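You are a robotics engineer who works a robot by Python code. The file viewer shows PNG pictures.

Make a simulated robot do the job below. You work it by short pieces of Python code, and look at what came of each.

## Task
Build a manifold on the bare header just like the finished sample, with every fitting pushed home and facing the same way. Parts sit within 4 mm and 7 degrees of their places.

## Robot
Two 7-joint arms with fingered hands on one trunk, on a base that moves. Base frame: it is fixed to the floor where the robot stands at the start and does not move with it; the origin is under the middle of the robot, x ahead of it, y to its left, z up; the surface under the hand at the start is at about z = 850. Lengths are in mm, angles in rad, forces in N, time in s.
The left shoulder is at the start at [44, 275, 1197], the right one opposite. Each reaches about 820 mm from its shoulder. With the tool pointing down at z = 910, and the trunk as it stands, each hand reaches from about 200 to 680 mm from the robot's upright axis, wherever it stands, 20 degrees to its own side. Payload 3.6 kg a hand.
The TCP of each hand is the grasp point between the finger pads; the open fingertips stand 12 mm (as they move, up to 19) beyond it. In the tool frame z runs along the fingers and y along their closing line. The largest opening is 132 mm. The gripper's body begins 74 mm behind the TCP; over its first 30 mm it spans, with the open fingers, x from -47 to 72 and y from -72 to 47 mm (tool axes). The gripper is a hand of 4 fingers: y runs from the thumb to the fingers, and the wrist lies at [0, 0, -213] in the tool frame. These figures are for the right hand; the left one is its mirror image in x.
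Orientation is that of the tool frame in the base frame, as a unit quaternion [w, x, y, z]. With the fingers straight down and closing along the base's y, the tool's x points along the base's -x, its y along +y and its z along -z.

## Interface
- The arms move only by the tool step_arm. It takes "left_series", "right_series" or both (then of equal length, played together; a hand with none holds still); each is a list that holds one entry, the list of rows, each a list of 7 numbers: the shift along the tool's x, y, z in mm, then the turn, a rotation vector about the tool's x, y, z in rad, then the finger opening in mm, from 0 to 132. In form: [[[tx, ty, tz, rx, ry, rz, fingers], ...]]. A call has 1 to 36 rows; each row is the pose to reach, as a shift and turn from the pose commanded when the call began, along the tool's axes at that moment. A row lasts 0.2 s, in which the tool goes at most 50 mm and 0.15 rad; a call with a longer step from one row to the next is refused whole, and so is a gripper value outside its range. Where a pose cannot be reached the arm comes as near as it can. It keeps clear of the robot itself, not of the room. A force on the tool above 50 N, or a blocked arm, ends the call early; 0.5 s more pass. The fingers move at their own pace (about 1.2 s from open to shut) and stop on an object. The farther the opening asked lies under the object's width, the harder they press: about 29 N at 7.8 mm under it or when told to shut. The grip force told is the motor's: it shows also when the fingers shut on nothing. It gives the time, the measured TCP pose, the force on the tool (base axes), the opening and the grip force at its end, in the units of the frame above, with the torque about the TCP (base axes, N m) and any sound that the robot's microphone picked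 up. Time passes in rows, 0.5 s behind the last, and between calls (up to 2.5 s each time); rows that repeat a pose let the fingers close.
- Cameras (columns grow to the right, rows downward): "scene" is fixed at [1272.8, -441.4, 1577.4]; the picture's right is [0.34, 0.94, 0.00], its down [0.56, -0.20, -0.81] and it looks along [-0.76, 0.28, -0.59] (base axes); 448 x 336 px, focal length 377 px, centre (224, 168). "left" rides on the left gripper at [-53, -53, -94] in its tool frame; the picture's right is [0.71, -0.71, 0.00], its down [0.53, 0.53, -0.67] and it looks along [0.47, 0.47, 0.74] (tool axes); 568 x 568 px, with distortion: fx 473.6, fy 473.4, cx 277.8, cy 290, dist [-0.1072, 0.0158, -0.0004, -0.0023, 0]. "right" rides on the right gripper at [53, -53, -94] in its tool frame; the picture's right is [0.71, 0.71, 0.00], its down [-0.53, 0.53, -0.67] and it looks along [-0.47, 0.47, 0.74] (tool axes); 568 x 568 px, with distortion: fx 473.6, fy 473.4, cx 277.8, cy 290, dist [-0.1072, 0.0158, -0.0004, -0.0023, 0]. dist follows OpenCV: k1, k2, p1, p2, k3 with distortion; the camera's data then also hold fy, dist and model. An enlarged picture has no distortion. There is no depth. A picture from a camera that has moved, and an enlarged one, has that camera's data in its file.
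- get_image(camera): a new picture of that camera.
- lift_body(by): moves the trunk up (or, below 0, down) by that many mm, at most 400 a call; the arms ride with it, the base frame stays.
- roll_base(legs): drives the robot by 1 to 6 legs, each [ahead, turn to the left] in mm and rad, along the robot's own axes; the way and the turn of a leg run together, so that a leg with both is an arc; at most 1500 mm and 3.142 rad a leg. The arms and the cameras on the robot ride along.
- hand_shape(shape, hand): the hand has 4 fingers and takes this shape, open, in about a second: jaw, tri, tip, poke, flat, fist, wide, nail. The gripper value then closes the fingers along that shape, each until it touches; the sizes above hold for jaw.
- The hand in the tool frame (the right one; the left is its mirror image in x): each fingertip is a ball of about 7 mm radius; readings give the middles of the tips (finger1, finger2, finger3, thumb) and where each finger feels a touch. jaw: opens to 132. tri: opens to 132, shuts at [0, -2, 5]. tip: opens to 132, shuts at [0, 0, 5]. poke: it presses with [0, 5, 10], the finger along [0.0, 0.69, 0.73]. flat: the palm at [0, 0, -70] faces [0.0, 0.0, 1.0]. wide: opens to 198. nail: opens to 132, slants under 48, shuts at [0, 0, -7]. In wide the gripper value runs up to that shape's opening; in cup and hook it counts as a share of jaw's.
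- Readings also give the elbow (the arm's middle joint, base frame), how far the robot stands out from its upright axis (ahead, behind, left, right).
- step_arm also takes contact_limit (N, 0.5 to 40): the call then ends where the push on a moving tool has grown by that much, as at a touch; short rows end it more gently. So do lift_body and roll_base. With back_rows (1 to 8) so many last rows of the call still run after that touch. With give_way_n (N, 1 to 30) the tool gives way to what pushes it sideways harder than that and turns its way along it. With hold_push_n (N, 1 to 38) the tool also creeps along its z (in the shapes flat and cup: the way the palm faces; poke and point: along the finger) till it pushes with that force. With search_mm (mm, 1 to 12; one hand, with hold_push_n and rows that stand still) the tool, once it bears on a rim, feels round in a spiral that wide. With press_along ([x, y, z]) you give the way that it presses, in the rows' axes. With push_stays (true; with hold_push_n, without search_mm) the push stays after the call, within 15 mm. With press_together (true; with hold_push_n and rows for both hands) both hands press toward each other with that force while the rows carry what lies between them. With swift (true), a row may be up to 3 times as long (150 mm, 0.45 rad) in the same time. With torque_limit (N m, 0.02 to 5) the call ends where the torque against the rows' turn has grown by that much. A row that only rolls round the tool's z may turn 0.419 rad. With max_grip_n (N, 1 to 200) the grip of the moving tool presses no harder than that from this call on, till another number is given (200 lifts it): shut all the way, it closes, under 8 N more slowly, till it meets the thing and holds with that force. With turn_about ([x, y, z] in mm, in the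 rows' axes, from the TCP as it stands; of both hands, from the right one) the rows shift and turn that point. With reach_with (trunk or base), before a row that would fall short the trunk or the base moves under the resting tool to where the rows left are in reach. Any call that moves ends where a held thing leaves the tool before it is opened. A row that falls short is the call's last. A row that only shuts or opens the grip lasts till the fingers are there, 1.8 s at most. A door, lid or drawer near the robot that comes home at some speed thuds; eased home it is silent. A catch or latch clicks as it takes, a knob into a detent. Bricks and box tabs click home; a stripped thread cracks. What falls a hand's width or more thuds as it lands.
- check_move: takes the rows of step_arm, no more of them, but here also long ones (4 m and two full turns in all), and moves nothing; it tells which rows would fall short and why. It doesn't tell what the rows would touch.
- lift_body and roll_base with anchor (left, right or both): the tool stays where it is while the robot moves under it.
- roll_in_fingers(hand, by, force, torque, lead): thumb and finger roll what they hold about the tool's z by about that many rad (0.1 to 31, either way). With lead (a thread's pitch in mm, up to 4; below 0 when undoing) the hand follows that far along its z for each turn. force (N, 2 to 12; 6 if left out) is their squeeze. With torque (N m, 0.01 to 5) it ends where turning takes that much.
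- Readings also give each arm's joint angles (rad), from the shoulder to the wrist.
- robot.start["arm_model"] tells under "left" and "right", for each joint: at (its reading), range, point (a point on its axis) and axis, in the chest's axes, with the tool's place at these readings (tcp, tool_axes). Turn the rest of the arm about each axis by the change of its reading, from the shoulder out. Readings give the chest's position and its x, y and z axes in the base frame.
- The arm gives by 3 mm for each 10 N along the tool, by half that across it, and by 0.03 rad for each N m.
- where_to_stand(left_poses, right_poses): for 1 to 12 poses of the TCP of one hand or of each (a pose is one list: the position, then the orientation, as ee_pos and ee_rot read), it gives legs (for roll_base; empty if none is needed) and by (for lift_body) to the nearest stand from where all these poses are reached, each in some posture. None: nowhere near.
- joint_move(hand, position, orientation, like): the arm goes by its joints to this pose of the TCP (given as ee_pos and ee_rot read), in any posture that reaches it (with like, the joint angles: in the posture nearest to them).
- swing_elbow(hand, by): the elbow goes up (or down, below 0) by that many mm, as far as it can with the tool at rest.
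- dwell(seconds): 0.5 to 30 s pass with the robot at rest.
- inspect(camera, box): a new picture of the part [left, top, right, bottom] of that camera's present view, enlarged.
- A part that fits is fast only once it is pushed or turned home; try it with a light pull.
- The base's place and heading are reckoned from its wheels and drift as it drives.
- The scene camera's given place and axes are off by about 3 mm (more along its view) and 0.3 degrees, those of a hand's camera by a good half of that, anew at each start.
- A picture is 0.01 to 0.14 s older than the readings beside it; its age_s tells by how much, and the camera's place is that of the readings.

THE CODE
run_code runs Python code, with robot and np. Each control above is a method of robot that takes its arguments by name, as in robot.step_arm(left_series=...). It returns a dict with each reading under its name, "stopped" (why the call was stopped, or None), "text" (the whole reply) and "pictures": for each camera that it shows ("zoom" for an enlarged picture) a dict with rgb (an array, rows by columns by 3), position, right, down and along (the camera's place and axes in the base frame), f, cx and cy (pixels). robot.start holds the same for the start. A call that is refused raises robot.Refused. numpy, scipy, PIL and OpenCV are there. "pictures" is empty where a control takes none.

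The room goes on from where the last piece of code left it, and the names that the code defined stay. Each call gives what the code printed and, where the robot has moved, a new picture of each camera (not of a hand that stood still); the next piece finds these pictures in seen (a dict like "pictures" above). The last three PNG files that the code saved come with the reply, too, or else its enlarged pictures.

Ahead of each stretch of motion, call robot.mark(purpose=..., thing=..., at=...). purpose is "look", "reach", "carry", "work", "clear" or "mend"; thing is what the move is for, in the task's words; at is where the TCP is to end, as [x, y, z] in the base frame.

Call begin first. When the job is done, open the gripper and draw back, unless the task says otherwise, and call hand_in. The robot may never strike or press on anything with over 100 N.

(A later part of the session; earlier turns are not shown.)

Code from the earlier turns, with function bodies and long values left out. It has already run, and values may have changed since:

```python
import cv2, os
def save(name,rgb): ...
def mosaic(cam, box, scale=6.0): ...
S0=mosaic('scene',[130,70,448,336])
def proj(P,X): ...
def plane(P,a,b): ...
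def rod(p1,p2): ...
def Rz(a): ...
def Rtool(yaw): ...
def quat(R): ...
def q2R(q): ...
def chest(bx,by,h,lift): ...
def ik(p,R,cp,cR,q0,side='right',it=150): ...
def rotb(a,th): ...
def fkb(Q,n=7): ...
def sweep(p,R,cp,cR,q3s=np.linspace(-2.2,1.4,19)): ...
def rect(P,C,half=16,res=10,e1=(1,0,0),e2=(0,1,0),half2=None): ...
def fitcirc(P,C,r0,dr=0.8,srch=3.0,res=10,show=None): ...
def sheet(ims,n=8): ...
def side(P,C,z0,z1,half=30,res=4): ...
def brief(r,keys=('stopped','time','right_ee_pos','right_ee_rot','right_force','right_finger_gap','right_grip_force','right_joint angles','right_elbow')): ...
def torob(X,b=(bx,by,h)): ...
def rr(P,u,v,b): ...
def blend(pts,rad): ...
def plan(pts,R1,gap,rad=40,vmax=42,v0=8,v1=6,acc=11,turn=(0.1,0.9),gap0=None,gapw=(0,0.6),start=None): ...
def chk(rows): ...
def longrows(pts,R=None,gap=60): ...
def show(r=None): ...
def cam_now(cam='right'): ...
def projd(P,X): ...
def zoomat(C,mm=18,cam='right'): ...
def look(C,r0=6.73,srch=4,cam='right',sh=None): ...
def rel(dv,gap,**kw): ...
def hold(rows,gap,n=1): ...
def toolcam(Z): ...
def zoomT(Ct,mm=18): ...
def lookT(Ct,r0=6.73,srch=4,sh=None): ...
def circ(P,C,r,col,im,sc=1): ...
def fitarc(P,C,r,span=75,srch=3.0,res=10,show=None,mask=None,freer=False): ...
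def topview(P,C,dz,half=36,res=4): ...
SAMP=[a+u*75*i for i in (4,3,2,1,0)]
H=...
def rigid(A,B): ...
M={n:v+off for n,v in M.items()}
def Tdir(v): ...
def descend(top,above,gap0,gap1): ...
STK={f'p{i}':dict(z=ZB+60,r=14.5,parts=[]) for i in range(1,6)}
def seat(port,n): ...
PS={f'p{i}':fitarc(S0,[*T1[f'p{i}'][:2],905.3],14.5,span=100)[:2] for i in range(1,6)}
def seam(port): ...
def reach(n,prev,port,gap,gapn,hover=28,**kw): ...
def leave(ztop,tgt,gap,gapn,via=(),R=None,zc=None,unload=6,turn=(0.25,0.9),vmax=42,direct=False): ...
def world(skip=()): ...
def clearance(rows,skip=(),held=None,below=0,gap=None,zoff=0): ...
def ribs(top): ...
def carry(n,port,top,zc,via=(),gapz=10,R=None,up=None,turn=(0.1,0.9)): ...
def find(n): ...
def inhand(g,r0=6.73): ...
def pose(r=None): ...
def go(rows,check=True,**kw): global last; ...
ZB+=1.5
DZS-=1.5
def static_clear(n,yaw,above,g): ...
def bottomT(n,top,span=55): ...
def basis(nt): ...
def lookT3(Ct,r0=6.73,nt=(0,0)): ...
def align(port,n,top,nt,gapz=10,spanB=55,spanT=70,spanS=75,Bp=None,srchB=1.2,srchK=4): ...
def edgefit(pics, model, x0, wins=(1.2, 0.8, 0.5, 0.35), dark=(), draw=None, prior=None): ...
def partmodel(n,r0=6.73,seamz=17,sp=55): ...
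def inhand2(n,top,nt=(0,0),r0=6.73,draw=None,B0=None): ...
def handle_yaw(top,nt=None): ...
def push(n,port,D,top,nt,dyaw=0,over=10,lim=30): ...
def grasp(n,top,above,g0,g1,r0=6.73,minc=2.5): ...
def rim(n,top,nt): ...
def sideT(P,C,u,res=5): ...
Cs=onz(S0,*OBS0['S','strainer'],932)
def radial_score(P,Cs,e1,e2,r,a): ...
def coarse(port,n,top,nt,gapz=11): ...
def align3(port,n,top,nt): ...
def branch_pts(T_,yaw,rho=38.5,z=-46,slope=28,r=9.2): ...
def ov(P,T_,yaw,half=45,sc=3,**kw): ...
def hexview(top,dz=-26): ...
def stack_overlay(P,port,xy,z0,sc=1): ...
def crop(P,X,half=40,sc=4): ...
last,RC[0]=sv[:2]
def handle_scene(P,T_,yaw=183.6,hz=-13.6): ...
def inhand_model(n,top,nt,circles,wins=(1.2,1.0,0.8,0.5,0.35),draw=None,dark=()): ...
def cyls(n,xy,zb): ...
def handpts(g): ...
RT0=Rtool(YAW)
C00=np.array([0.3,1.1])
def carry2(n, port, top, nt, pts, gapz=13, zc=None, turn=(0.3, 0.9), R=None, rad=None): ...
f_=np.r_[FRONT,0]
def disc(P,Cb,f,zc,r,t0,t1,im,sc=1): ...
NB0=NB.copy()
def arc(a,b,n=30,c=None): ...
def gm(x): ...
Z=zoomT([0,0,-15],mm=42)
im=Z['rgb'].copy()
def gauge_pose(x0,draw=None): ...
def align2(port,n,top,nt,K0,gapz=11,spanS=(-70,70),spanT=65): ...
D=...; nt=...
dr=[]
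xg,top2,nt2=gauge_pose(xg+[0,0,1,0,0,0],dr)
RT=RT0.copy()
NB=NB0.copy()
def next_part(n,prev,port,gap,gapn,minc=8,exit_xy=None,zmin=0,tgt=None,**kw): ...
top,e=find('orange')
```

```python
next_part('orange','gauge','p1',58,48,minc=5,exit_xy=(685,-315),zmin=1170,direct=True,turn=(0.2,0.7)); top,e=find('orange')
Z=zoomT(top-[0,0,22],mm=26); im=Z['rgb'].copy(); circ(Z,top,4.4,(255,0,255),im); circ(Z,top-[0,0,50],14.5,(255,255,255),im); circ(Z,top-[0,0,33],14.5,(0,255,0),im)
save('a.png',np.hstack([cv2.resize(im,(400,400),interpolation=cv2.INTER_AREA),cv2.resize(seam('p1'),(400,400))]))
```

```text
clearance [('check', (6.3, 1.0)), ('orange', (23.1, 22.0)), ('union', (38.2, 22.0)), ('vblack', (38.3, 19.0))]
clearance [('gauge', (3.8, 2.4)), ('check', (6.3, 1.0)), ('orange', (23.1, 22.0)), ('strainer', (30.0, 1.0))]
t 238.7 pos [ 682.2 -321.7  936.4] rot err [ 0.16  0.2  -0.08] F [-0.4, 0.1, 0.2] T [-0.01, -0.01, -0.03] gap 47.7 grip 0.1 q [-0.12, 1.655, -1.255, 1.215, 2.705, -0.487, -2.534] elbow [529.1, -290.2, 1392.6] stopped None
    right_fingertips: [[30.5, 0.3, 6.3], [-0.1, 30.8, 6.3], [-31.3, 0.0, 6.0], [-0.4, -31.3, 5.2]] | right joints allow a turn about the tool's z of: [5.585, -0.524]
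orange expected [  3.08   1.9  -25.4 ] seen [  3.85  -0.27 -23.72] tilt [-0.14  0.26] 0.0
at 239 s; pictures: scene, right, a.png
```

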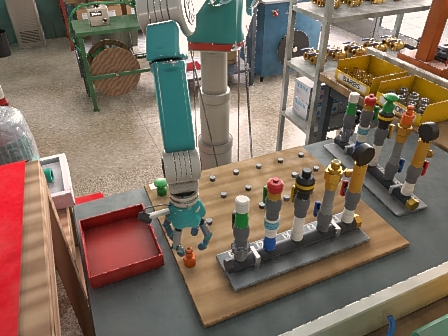

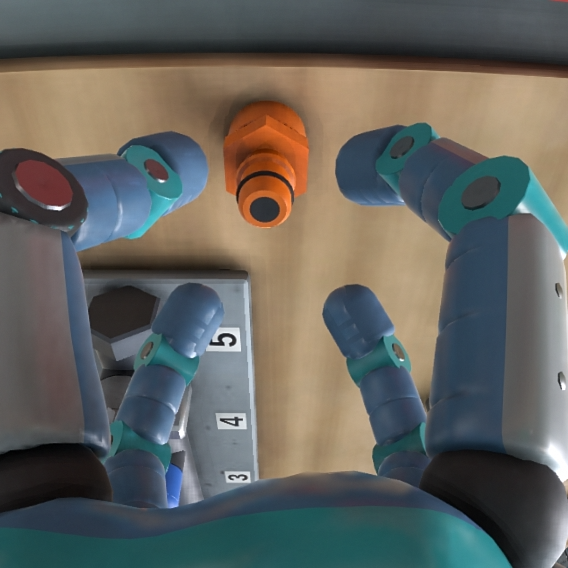

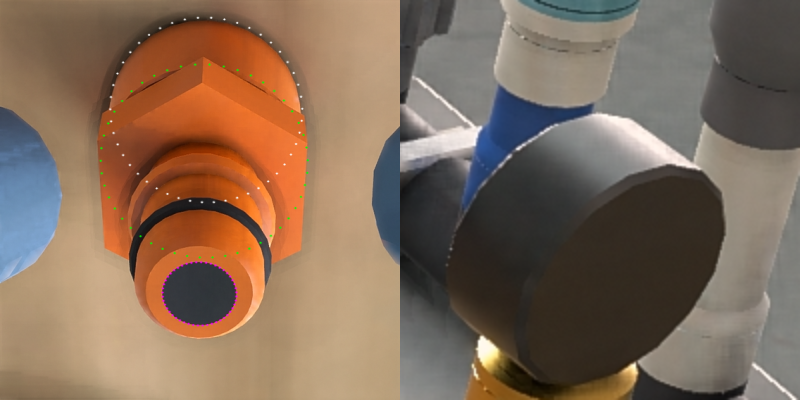

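```python
rows=descend(top-[1.5,0,0],29,48,43); c=clearance(rows[:-1],skip=('orange',)); assert c>8
go(rows); show()
X,e=lookT([0.3,1.1,29.5],r0=4.4); X,n0,e=lookT3(X,4.4); print(X,np.degrees(n0),e)
def inhand_or(X,n0,draw=None):
    Za=zoomT(X,mm=10); Zb=zoomT([1,1,X[2]-53],mm=26)
    def m(x):
        e1,e2,nn=basis(x[3:5]/50); return [(0,x[:3],e1,e2,4.4,arc(0,354,60)),(1,x[:3]-50*nn,e1,e2,14.5,arc(-20,20,30))]
    x,e=edgefit([Za,Zb],m,np.r_[X,np.array(n0)*50],draw=draw,wins=(0.8,0.5,0.35)); print('in hand',x[:3],'lean',np.degrees(x[3:]/50-NB),round(e,3)); return x[:3],x[3:]/50
top,nt=inhand_or(X,n0)
rows,c=carry2('orange','p2',top,nt,[1165,(715,-110,1165)],turn=(0.3,0.9),rad=[100,70,35])
if c>10:
    go(rows); show()
    X,e=lookT(top,r0=4.4); X,n0,e=lookT3(X,4.4); print(X,np.degrees(n0),e); dr=[]; top,nt=inhand_or(X,n0,dr); save('b.png',cv2.resize(np.hstack(dr),None,fx=.6,fy=.6,interpolation=cv2.INTER_AREA))
    D=align3('p2','orange',top,nt)
```

```text
clearance [('union', (37.4, 1.0)), ('vblack', (40.9, 0.0)), ('p5', (45.5, 4.0)), ('vblack.handle', (46.9, 0.0))]
t 241.0 pos [ 683.8 -323.   884.7] rot err [ 0.06  0.15 -0.08] F [-0.1, 0.0, -0.6] T [-0.01, -0.01, -0.01] gap 22.6 grip 20.7 q [-0.164, 1.45, -1.108, 0.997, 2.527, -0.543, -2.475] elbow [512.1, -298.1, 1333.5] stopped None
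    right_fingertips: [[16.6, 0.1, 5.2], [-0.2, 18.1, 4.9], [-19.2, 0.1, 5.1], [0.3, -18.1, 5.4]] | right_touch: [[12.5, 1.5, 5.0], [0.9, 15.0, 4.7], [-15.0, -1.2, 4.2], [-0.1, -13.6, 4.9]] | right joints allow a turn about the tool's z of: [5.585, -0.698]
[ 1.43 -0.21 27.86] [-0.49 -1.94] 0.0006727896483846862
in hand [ 1.41  0.15 27.54] lean [-0.11 -2.54] 0.018
clearance [('check', (12.9, 19.0)), ('gauge', (31.0, 19.0)), ('reg', (35.2, 14.2)), ('vent', (37.0, 12.4))]
t 247.0 pos [ 728.1    9.9 1141.5] rot err [-2.66  0.05 -0.19] F [0.0, 0.2, 0.1] T [0.04, 0.01, 0.01] gap 23.0 grip 19.6 q [0.295, 1.395, -0.225, 1.408, 1.386, -1.642, -1.382] elbow [555.9, -215.2, 1350.9] stopped None
    right_fingertips: [[15.8, 0.3, 4.2], [0.4, 18.8, 4.9], [-18.0, 0.3, 5.4], [-0.3, -16.3, 5.1]] | right_touch: [[12.3, 0.1, 4.0], [0.3, 14.7, 4.9], [-16.5, -0.1, 3.5], [-0.3, -13.1, 4.3]] | right joints allow a turn about the tool's z of: [4.538, -1.571]
[ 2.6   0.46 29.73] [ 1.65 -1.32] 0.0011624330584916187
in hand [ 2.59  0.88 29.38] lean [ 1.98 -1.93] 0.017
coarse [ 0.2  1.  31. ] 0.71 0.98
D [ 0.25  0.95 31.31] K2 off [-0.53  0.1 ] 0.091
at 247 s; pictures: scene, right, b.png, a.png
```

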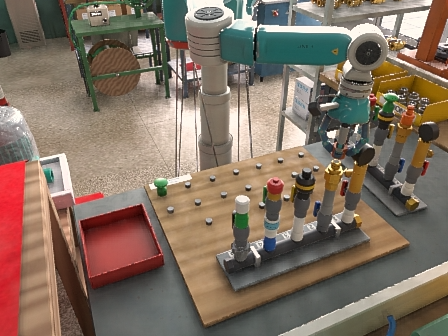

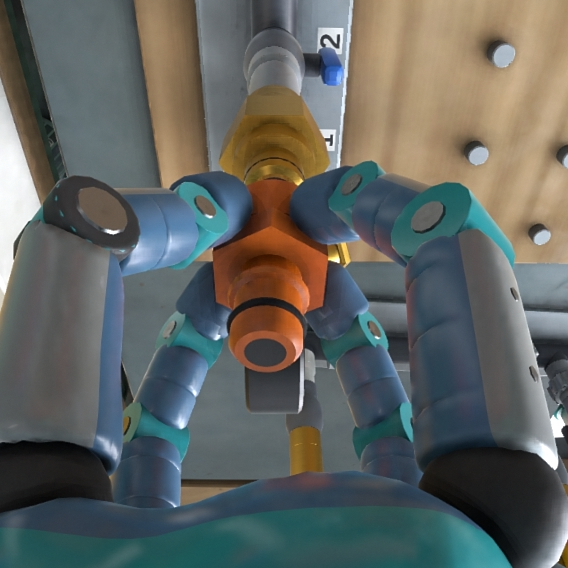

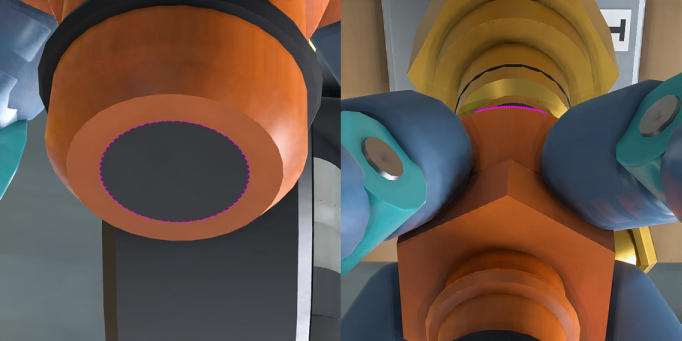

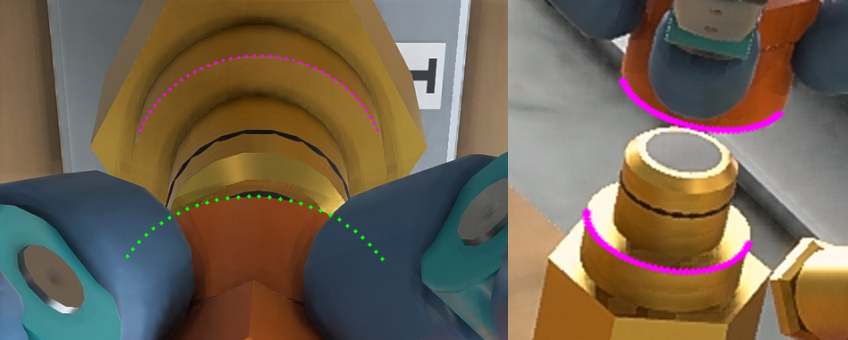

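```python
ok=push('orange','p2',D,top,nt,over=11); s_=seam('p2'); save('a.png',s_)
if ok:
    next_part('spr','orange','p2',48,60,exit_xy=(635,-60),zmin=1178,hover=26,turn=(0.15,0.7))
    p,R=pose(); g=RT@R.T@(np.r_[M['spr'],ZB]-p); Z=zoomT(g+[0,0,28],mm=32)
    Bg=fitarc(Z,g,14.5,span=45,srch=5); print(g,Bg)
    im=Z['rgb'].copy(); circ(Z,Bg,14.5,(255,255,255),im); circ(Z,Bg+[0,0,42],20,(255,0,255),im); save('b.png',im)
```

```text
t 249.2 pos [ 728.1   11.4 1108.6] rot err [-1.73 -2.29 -0.03] F [0.5, -0.8, 17.1] T [0.0, -0.01, 0.01] gap 23.0 grip 28.5 q [0.246, 1.358, -0.239, 1.424, 1.325, -1.548, -1.367] elbow [552.4, -219.0, 1334.5] stopped None
    right_fingertips: [[15.3, -0.1, 4.1], [-0.4, 17.9, 3.3], [-18.0, 0.3, 5.4], [-0.1, -15.9, 5.1]] | right_touch: [[13.0, 0.1, 4.0], [-0.2, 15.0, 3.6], [-14.7, -0.2, 4.0], [-0.6, -13.5, 4.1]] | right joints allow a turn about the tool's z of: [4.712, -1.571] | heard: snap
clearance [('spr', (18.4, 20.0)), ('gauge', (20.1, 0.0)), ('reg', (30.8, 0.0)), ('strainer', (44.8, 0.0))]
clearance [('orange', (4.8, 2.2)), ('check', (9.5, 0.0)), ('spr', (18.4, 20.0)), ('gauge', (20.1, 0.0))]
t 255.3 pos [ 406.4 -329.9  936. ] rot err [-0.05  0.1   0.17] F [-0.3, 0.2, -1.1] T [-0.02, -0.02, 0.01] gap 59.3 grip 0.0 q [-0.955, 0.009, 0.787, 2.096, 0.696, -1.482, -2.274] elbow [123.5, -352.6, 1199.0] stopped None
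    right_fingertips: [[35.6, -0.1, 5.1], [-0.1, 35.4, 4.6], [-35.7, -0.2, 5.1], [0.2, -35.9, 5.2]] | right joints allow a turn about the tool's z of: [1.047, -0.873]
[  2.56   3.2  -75.  ] [  2.11   6.13 -75.  ]
at 255 s; pictures: scene, right, a.png, b.png
```

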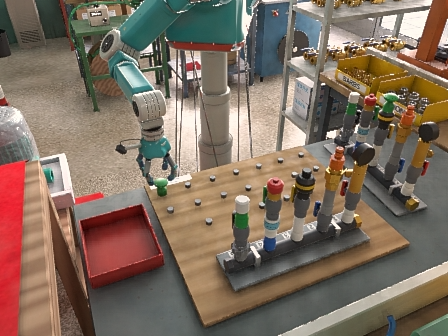

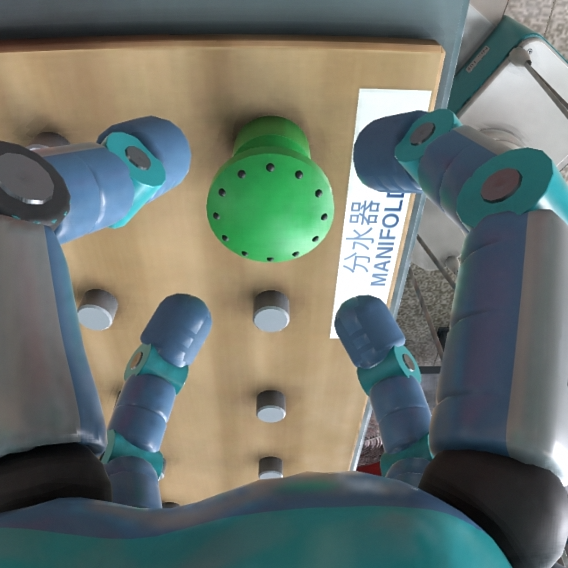

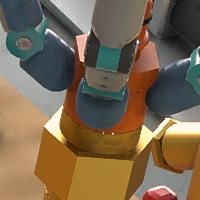

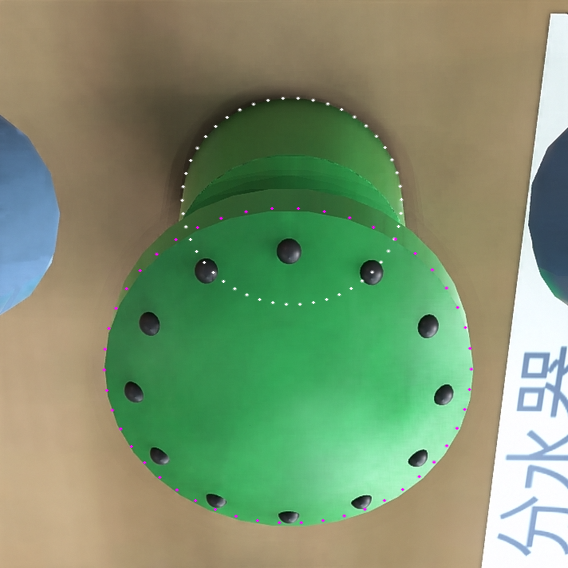

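```python
def spr_pose(x0,free=True,draw=None,spanB=40):
    Z=zoomT(np.array(x0[:3])+[0,0,24],mm=34)
    def m(x):
        e1,e2,nn=basis(x[3:5]/42); return [(0,x[:3],e1,e2,14.5,arc(-spanB,spanB)),(0,x[:3]+42*nn,e1,e2,RH,arc(0,354,60))]
    x,e=edgefit([Z],m,x0,wins=(1.2,0.8,0.5,0.35),draw=draw,prior=None if free else (lambda x:(x[3:5]-NB*42)*20))
    print('sprinkler foot',x[:3],'lean',np.degrees(x[3:5]/42-NB),round(e,3)); return x
RH=20.0
xs=spr_pose(np.r_[Bg,0,0],free=False); xs2=spr_pose(xs)
rows=descend(xs[:3]+[-1.2,-0.8,47],28.5,59,54); print(chk(rows)); p,R=pose()
print(chk(longrows([p+[0,4,-56],p+[0,4,-10],(500,-260,1030),(630,-90,1160),(734,-66,1160),(734,-66,1100)],gap=0)))
```

```text
sprinkler foot [  2.18   5.96 -74.16] lean [0.   0.01] 0.098
sprinkler foot [  2.06   5.89 -74.36] lean [0.26 0.42] 0.032
every row is in reach
every row is in reach
at 255 s; pictures: scene, 1060_zoom.png, 1062_zoom.png
```

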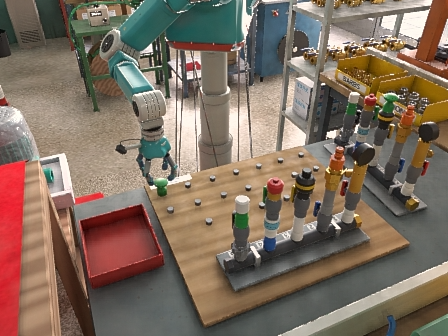

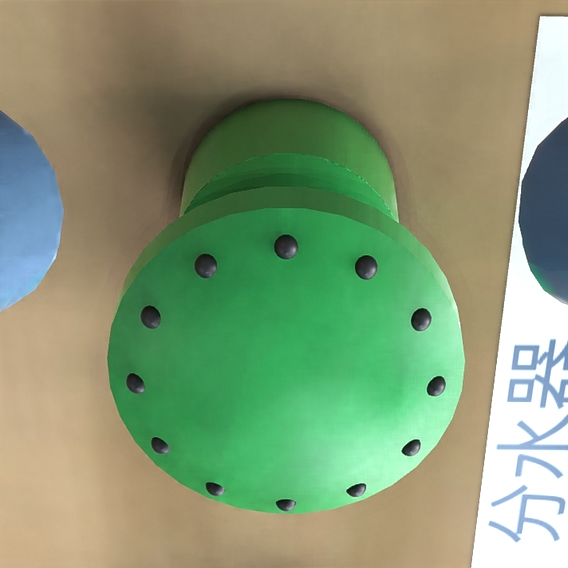

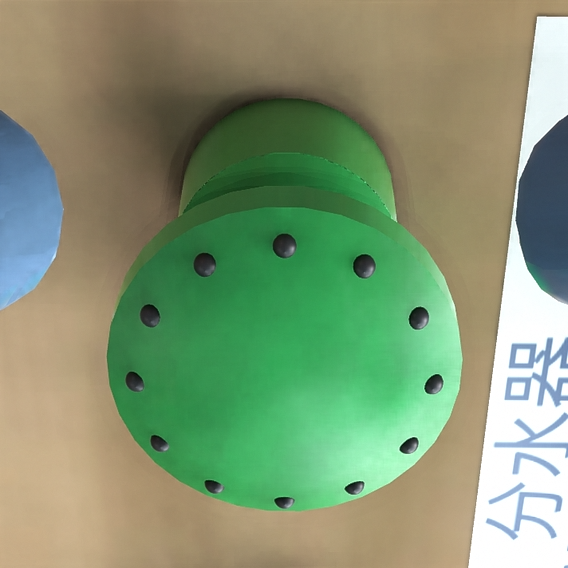

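```python
go(rows); show(); assert last['right_grip_force']>10
dr=[]; xs=spr_pose(np.array([0.5,1.2,-18.5,0,0]),draw=dr,spanB=20)
def sp2top(xs): nt=xs[3:5]/42; return xs[:3]+47*basis(nt)[2],nt
top,nt=sp2top(xs); save('b.png',cv2.resize(dr[0],(380,380),interpolation=cv2.INTER_AREA))
if abs(xs[:2]).max()<4 and np.degrees(abs(nt).max())<6:
    rows,c=carry2('spr','p3',top,nt,[935,(490,-255,1030),(630,-72,1160)],turn=(0.4,0.9),rad=[25,90,70,35])
    if c>10:
        go(rows); show(); dr=[]; xs=spr_pose(xs,draw=dr,spanB=20); top,nt=sp2top(xs); save('b.png',cv2.resize(dr[0],(380,380),interpolation=cv2.INTER_AREA))
        D=align3('p3','spr',top,nt)
```

```text
t 258.5 pos [ 408.8 -325.6  880.4] rot err [-0.15  0.06  0.17] F [2.8, -2.7, -0.4] T [0.0, -0.01, 0.03] gap 22.2 grip 28.9 q [-0.876, -0.007, 0.733, 1.927, 0.613, -1.356, -2.316] elbow [131.7, -337.0, 1179.5] stopped None
    right_fingertips: [[18.8, 0.0, 5.0], [0.8, 19.6, 4.6], [-15.8, -1.1, 4.9], [-0.5, -14.8, 5.6]] | right_touch: [[15.7, 0.9, 5.4], [0.8, 16.9, 4.3], [-13.2, 0.9, 3.9], [1.2, -11.6, 5.7]] | right joints allow a turn about the tool's z of: [0.873, -1.222]
sprinkler foot [ -1.44   1.79 -17.93] lean [ 1.84 -0.79] 0.132
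clearance [('reg', (13.7, 18.0)), ('orange', (36.2, 18.0)), ('vent', (43.5, 18.0)), ('check', (47.3, 18.0))]
t 263.3 pos [ 736.4  -66.  1135.2] rot err [-0.93 -1.55  0.07] F [0.1, -0.4, -0.2] T [0.01, 0.02, 0.0] gap 21.0 grip 20.2 q [-0.096, 1.354, 0.199, 1.482, 1.316, -1.649, -1.511] elbow [532.9, -271.4, 1335.4] stopped None
    right_fingertips: [[18.8, 0.0, 5.0], [0.8, 19.6, 4.6], [-15.8, -1.1, 4.9], [-0.5, -14.8, 5.6]] | right_touch: [[15.5, 1.0, 5.2], [1.4, 17.3, 5.1], [-13.4, 1.4, 4.3], [1.3, -12.3, 4.7]] | right joints allow a turn about the tool's z of: [4.712, -1.396]
sprinkler foot [ -1.16   1.87 -18.16] lean [-0.08 -1.07] 0.049
coarse [ 0.6  0.6 27.8] 0.75 0.98
D [ 0.54  0.6  27.66] K2 off [-0.14 -0.1 ] 0.091
at 263 s; pictures: scene, right, b.png, a.png
```

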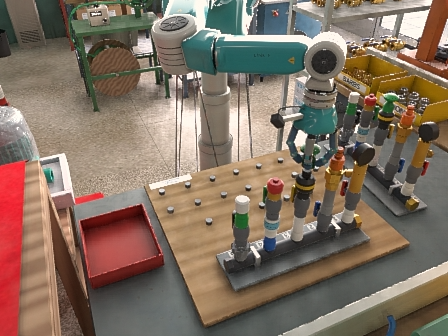

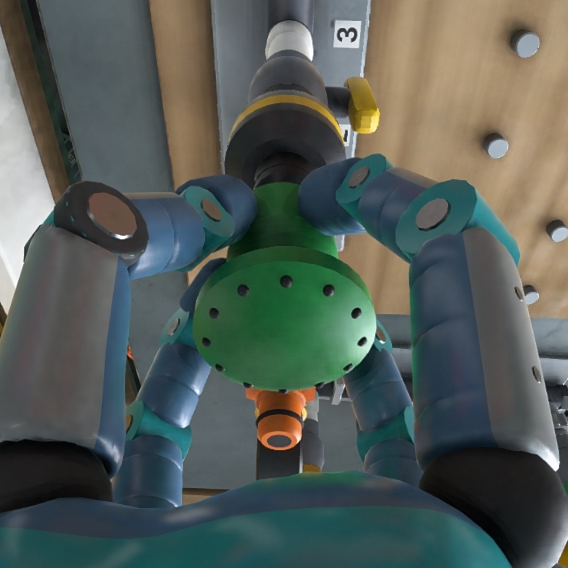

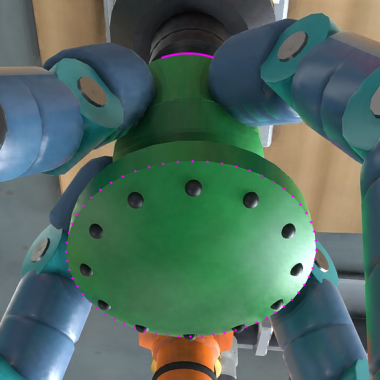

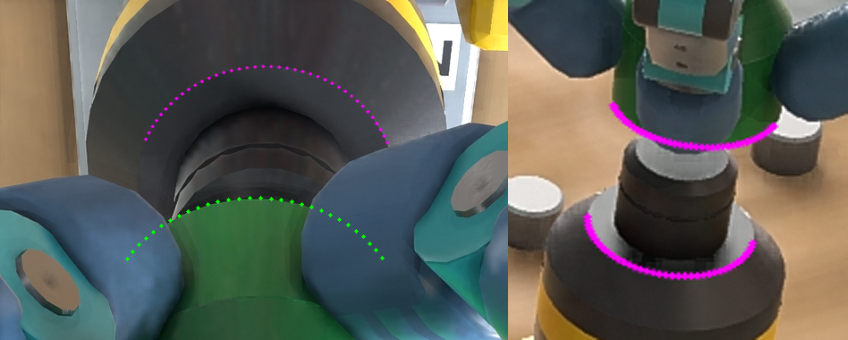

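```python
ok=push('spr','p3',D,top,nt,over=11); xs=spr_pose(xs+[0,0,1,0,0],spanB=20); save('a.png',cv2.resize(seam('p3'),(400,400)))
```

```text
t 265.4 pos [ 734.2  -66.4 1107.8] rot err [-0.72 -0.07  0.17] F [1.1, -0.9, 17.8] T [-0.05, -0.01, -0.04] gap 22.0 grip 28.7 q [-0.066, 1.309, 0.141, 1.431, 1.293, -1.614, -1.543] elbow [528.3, -268.0, 1319.2] stopped None
    right_fingertips: [[17.9, 0.4, 5.7], [-0.1, 20.2, 3.9], [-15.8, -1.1, 4.9], [-0.5, -14.8, 5.6]] | right_touch: [[14.5, 1.0, 5.0], [1.1, 16.4, 3.8], [-12.4, 1.1, 4.3], [0.2, -11.0, 5.3]] | right joints allow a turn about the tool's z of: [4.712, -1.396] | heard: snap
sprinkler foot [ -1.36   1.71 -16.85] lean [0.01 0.43] 0.053
at 265 s; pictures: scene, right, a.png
```

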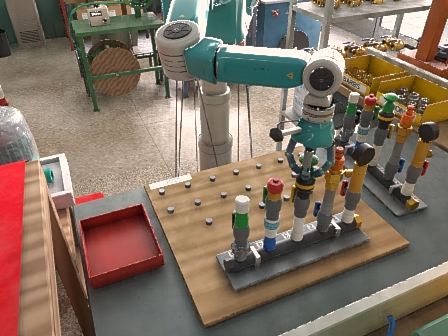

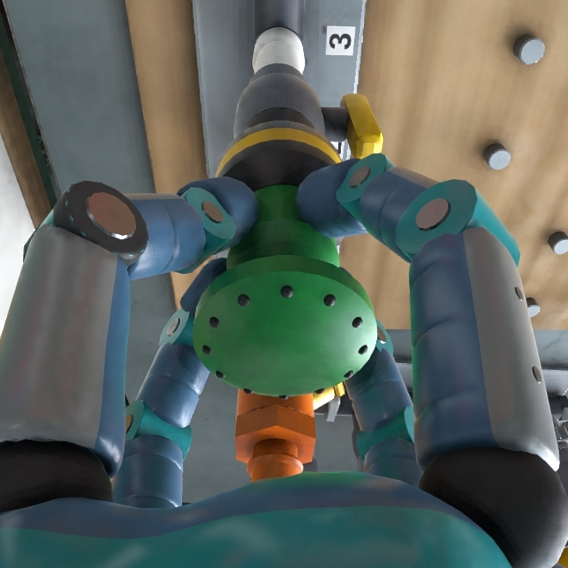

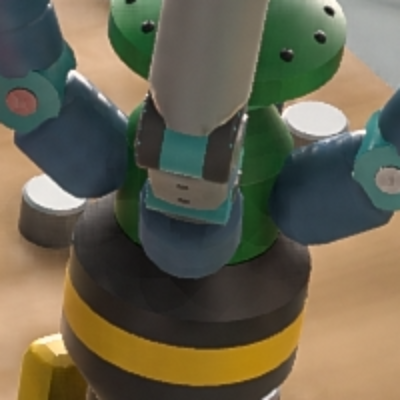

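```python
seat('p3','spr')
u=float(last['right_force'][2]*0.58); z1=STK['p3']['z']+55; tgt=np.array([600,-230,1215.])
robot.mark(purpose='clear',thing='finished manifold',at=tgt.tolist())
rows=leave(STK['p3']['z']+8,tgt,62,90,unload=u,zc=z1,via=[(660,-120,z1+12)],direct=True)
rr=[[a[0],a[1],a[2]+u,*a[3:]] for a in rows]; c=clearance(rr,skip=('p3',)); c2=clearance(rr)
rows=[rows[0][:6]+[42.],rows[0]]+rows[1:]
if c>8 and c2>3:
    go(rows); show()
    S3=mosaic('scene',[205,135,448,290]); im=S3['rgb'].copy(); save('final.png',im)
```

```text
clearance [('vent', (26.8, 1.0)), ('orange', (27.9, 0.0)), ('check', (28.1, 1.0)), ('vgreen', (43.4, 0.0))]
clearance [('spr', (9.0, 3.0)), ('reg', (12.4, 0.0)), ('vent', (26.8, 1.0)), ('orange', (27.9, 0.0))]
t 269.5 pos [ 599.9 -229.1 1214.2] rot err [-0.09  0.21  0.07] F [0.4, -0.1, 1.1] T [0.02, -0.01, -0.02] gap 87.3 grip 0.1 q [-0.902, 1.035, 1.138, 2.039, 1.464, -1.908, -1.574] elbow [393.3, -416.4, 1339.5] stopped None
    right_fingertips: [[51.0, -0.7, 5.0], [0.3, 51.0, 4.6], [-50.2, -0.5, 5.2], [-0.1, -51.2, 5.9]] | right joints allow a turn about the tool's z of: [4.538, -1.396]
at 269 s; pictures: scene, right, final.png
```

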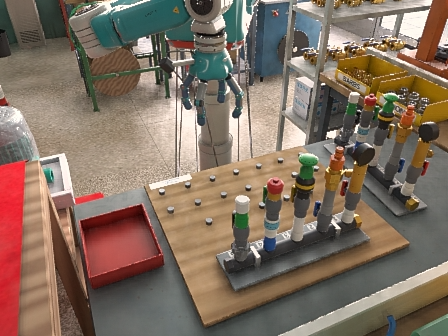

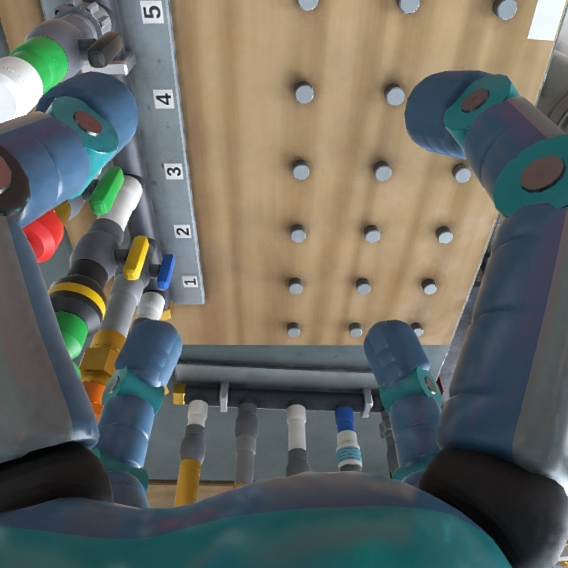

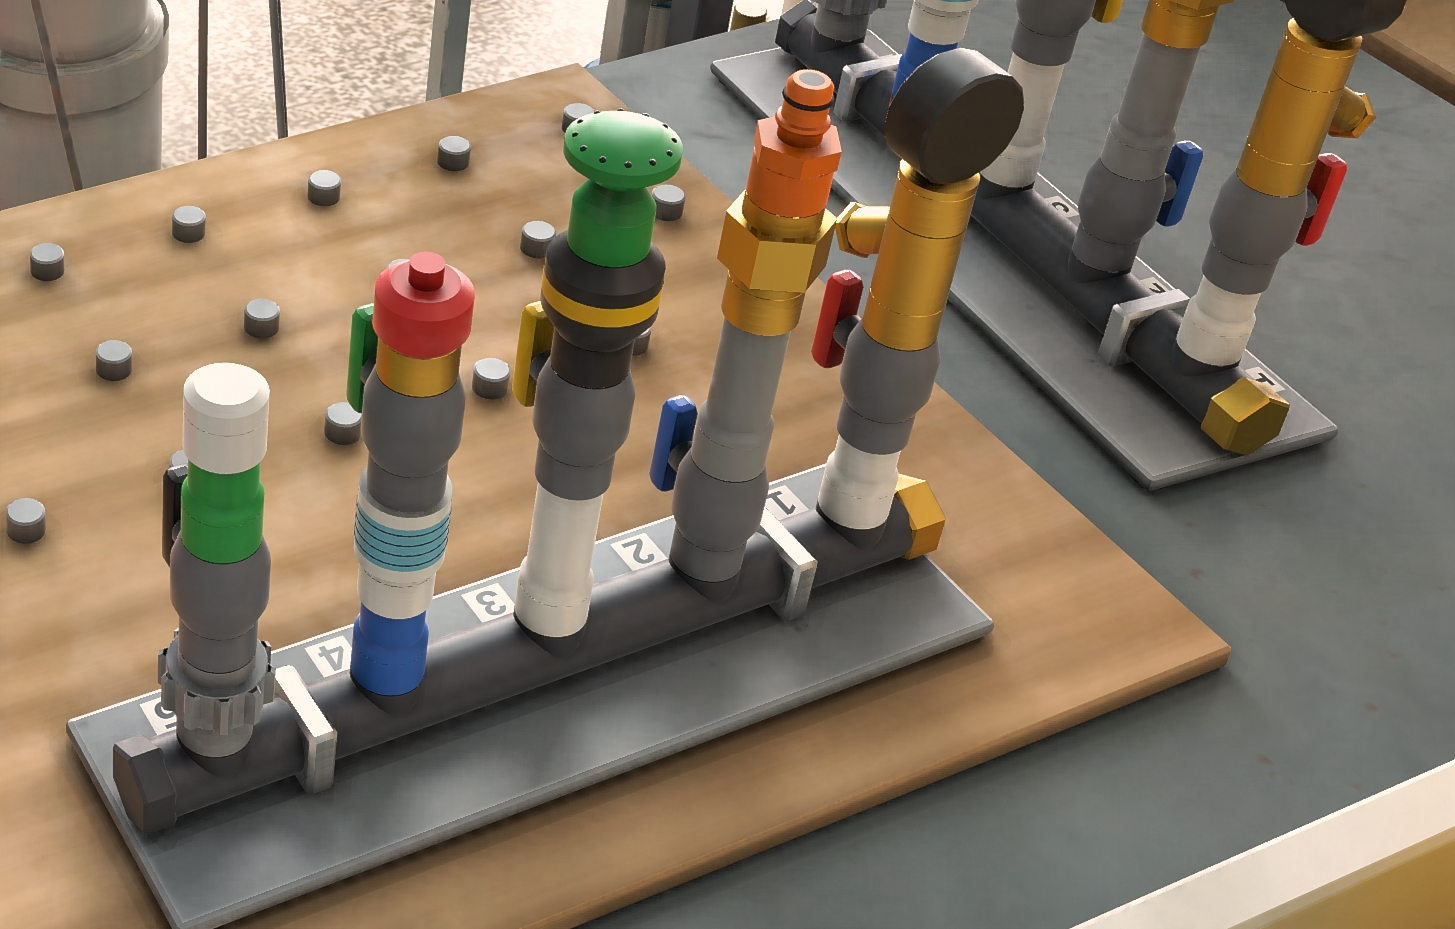

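```python
tiles=[]
for lvl in (3,2,1,0):
    for p_ in ('p5','p4','p3','p2','p1'):
        z=905.6+sum(H[n]-15.7 for n in STK[p_]['parts'][:lvl]); n=STK[p_]['parts'][lvl]
        X=fitarc(S3,[*PS[p_],z],14.5,span=70,srch=1.5); print(p_,n,(X[:2]-PS[p_]).round(1),end=' | ')
        tiles.append(crop(S3,[*PS[p_],z-6],half=50,sc=2)[30:170])
    print()
save('a.png',sheet(tiles,5))
p,R=pose(); hs=[]
for p_ in ('p5','p4','p3','p2','p1'):
    z=905.6
    for n in STK[p_]['parts']:
        if n[0]=='v' and n!='vent':
            hs.append((handle_scene(S3,[*PS[p_],z+71]),p_,z))
        z+=H[n]-15.7
hh=[]
for im,p_,z in hs:
    T_=np.r_[M[p_],z+71-DZS]; Ct=RT@R.T@(T_-p); Z=zoomT(Ct+[-20,0,-25],mm=40)
    K=fitarc(Z,Ct-[0,0,71],14.5,span=50,srch=3)
    hh.append(cv2.resize(Z['rgb'],(200,200),interpolation=cv2.INTER_AREA))
Tn=np.r_[PS['p1'],905.6+42.3+55.3+71]; g_=S3['rgb'].copy(); disc(S3,Tn-[0,0,15.7],f_,45,23,-9.5,9.5,g_); c=proj(S3,Tn+[0,0,28]).astype(int)
S4=mosaic('scene',[315,80,448,220]); d0=[]
for X in [SAMP[0]*[1,1,0]+[0,0,1090],SAMP[1]*[1,1,0]+[0,0,1115],SAMP[2]*[1,1,0]+[0,0,1120],SAMP[3]*[1,1,0]+[0,0,1085],SAMP[4]*[1,1,0]+[0,0,1055]]:
    a,b=[cv2.cvtColor(crop(P,X,half=45,sc=1),cv2.COLOR_RGB2GRAY).astype(np.float32) for P in (S0,S4)]; d0.append(np.round(cv2.phaseCorrelate(a,b)[0],1).tolist())
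print('sample shift px',d0)
save('b.png',np.vstack([np.hstack([h[0] for h in hs]),np.hstack([cv2.resize(ov(S3,Tn,183.6),(200,200)),cv2.resize(ov(S0,Cs,183.6),(200,200)),g_[max(c[1]-100,0):max(c[1]-100,0)+200,c[0]-100:c[0]+100],hh[1],hh[2]])]))
```

```text
p5 cap [-1.   0.4] | p4 vent [ 0.2 -0.3] | p3 spr [-1.9  0.5] | p2 orange [-0.   1.2] | p1 gauge [-0.6 -0.1] | 
p5 green [-0.4  0.1] | p4 vgreen [ 0.2 -0.1] | p3 reg [-0.8  0. ] | p2 check [-0.6  1.3] | p1 strainer [-0.4  0. ] | 
p5 vblack [ 0.2 -0. ] | p4 filter [-0.2  0.2] | p3 vyellow [-0.5  0.4] | p2 glong [-0.5  0.9] | p1 vred [-0.3  0.2] | 
p5 union [-0.2  0.2] | p4 blue [-0.3  0.3] | p3 wlong [-0.1  0.2] | p2 vblue [-0.3  0.3] | p1 wshort [-0.1  0.2] | 
sample shift px [[0.1, -0.0], [-0.0, -0.0], [-0.1, -0.0], [-0.0, -0.1], [0.1, -0.0]]
at 269 s; pictures: a.png, b.png
```

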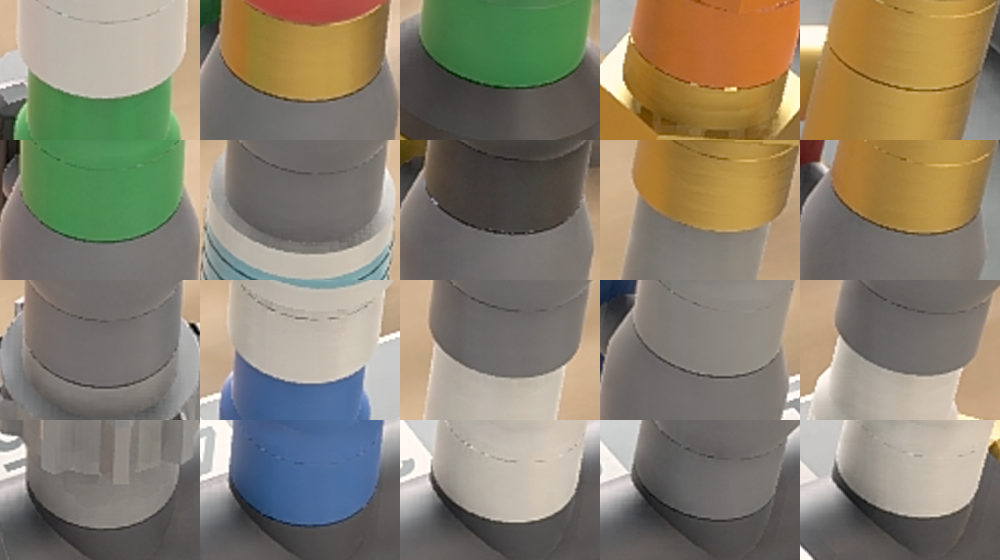

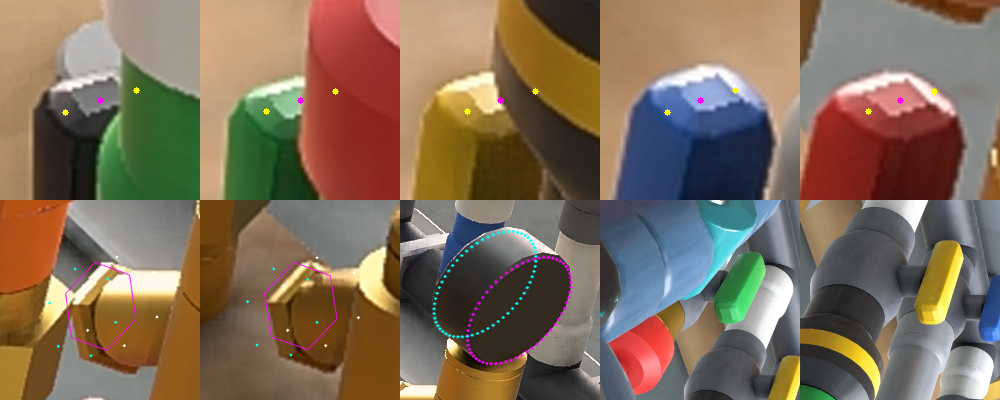

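Request:
hand_in()

```text
Handed in.
```

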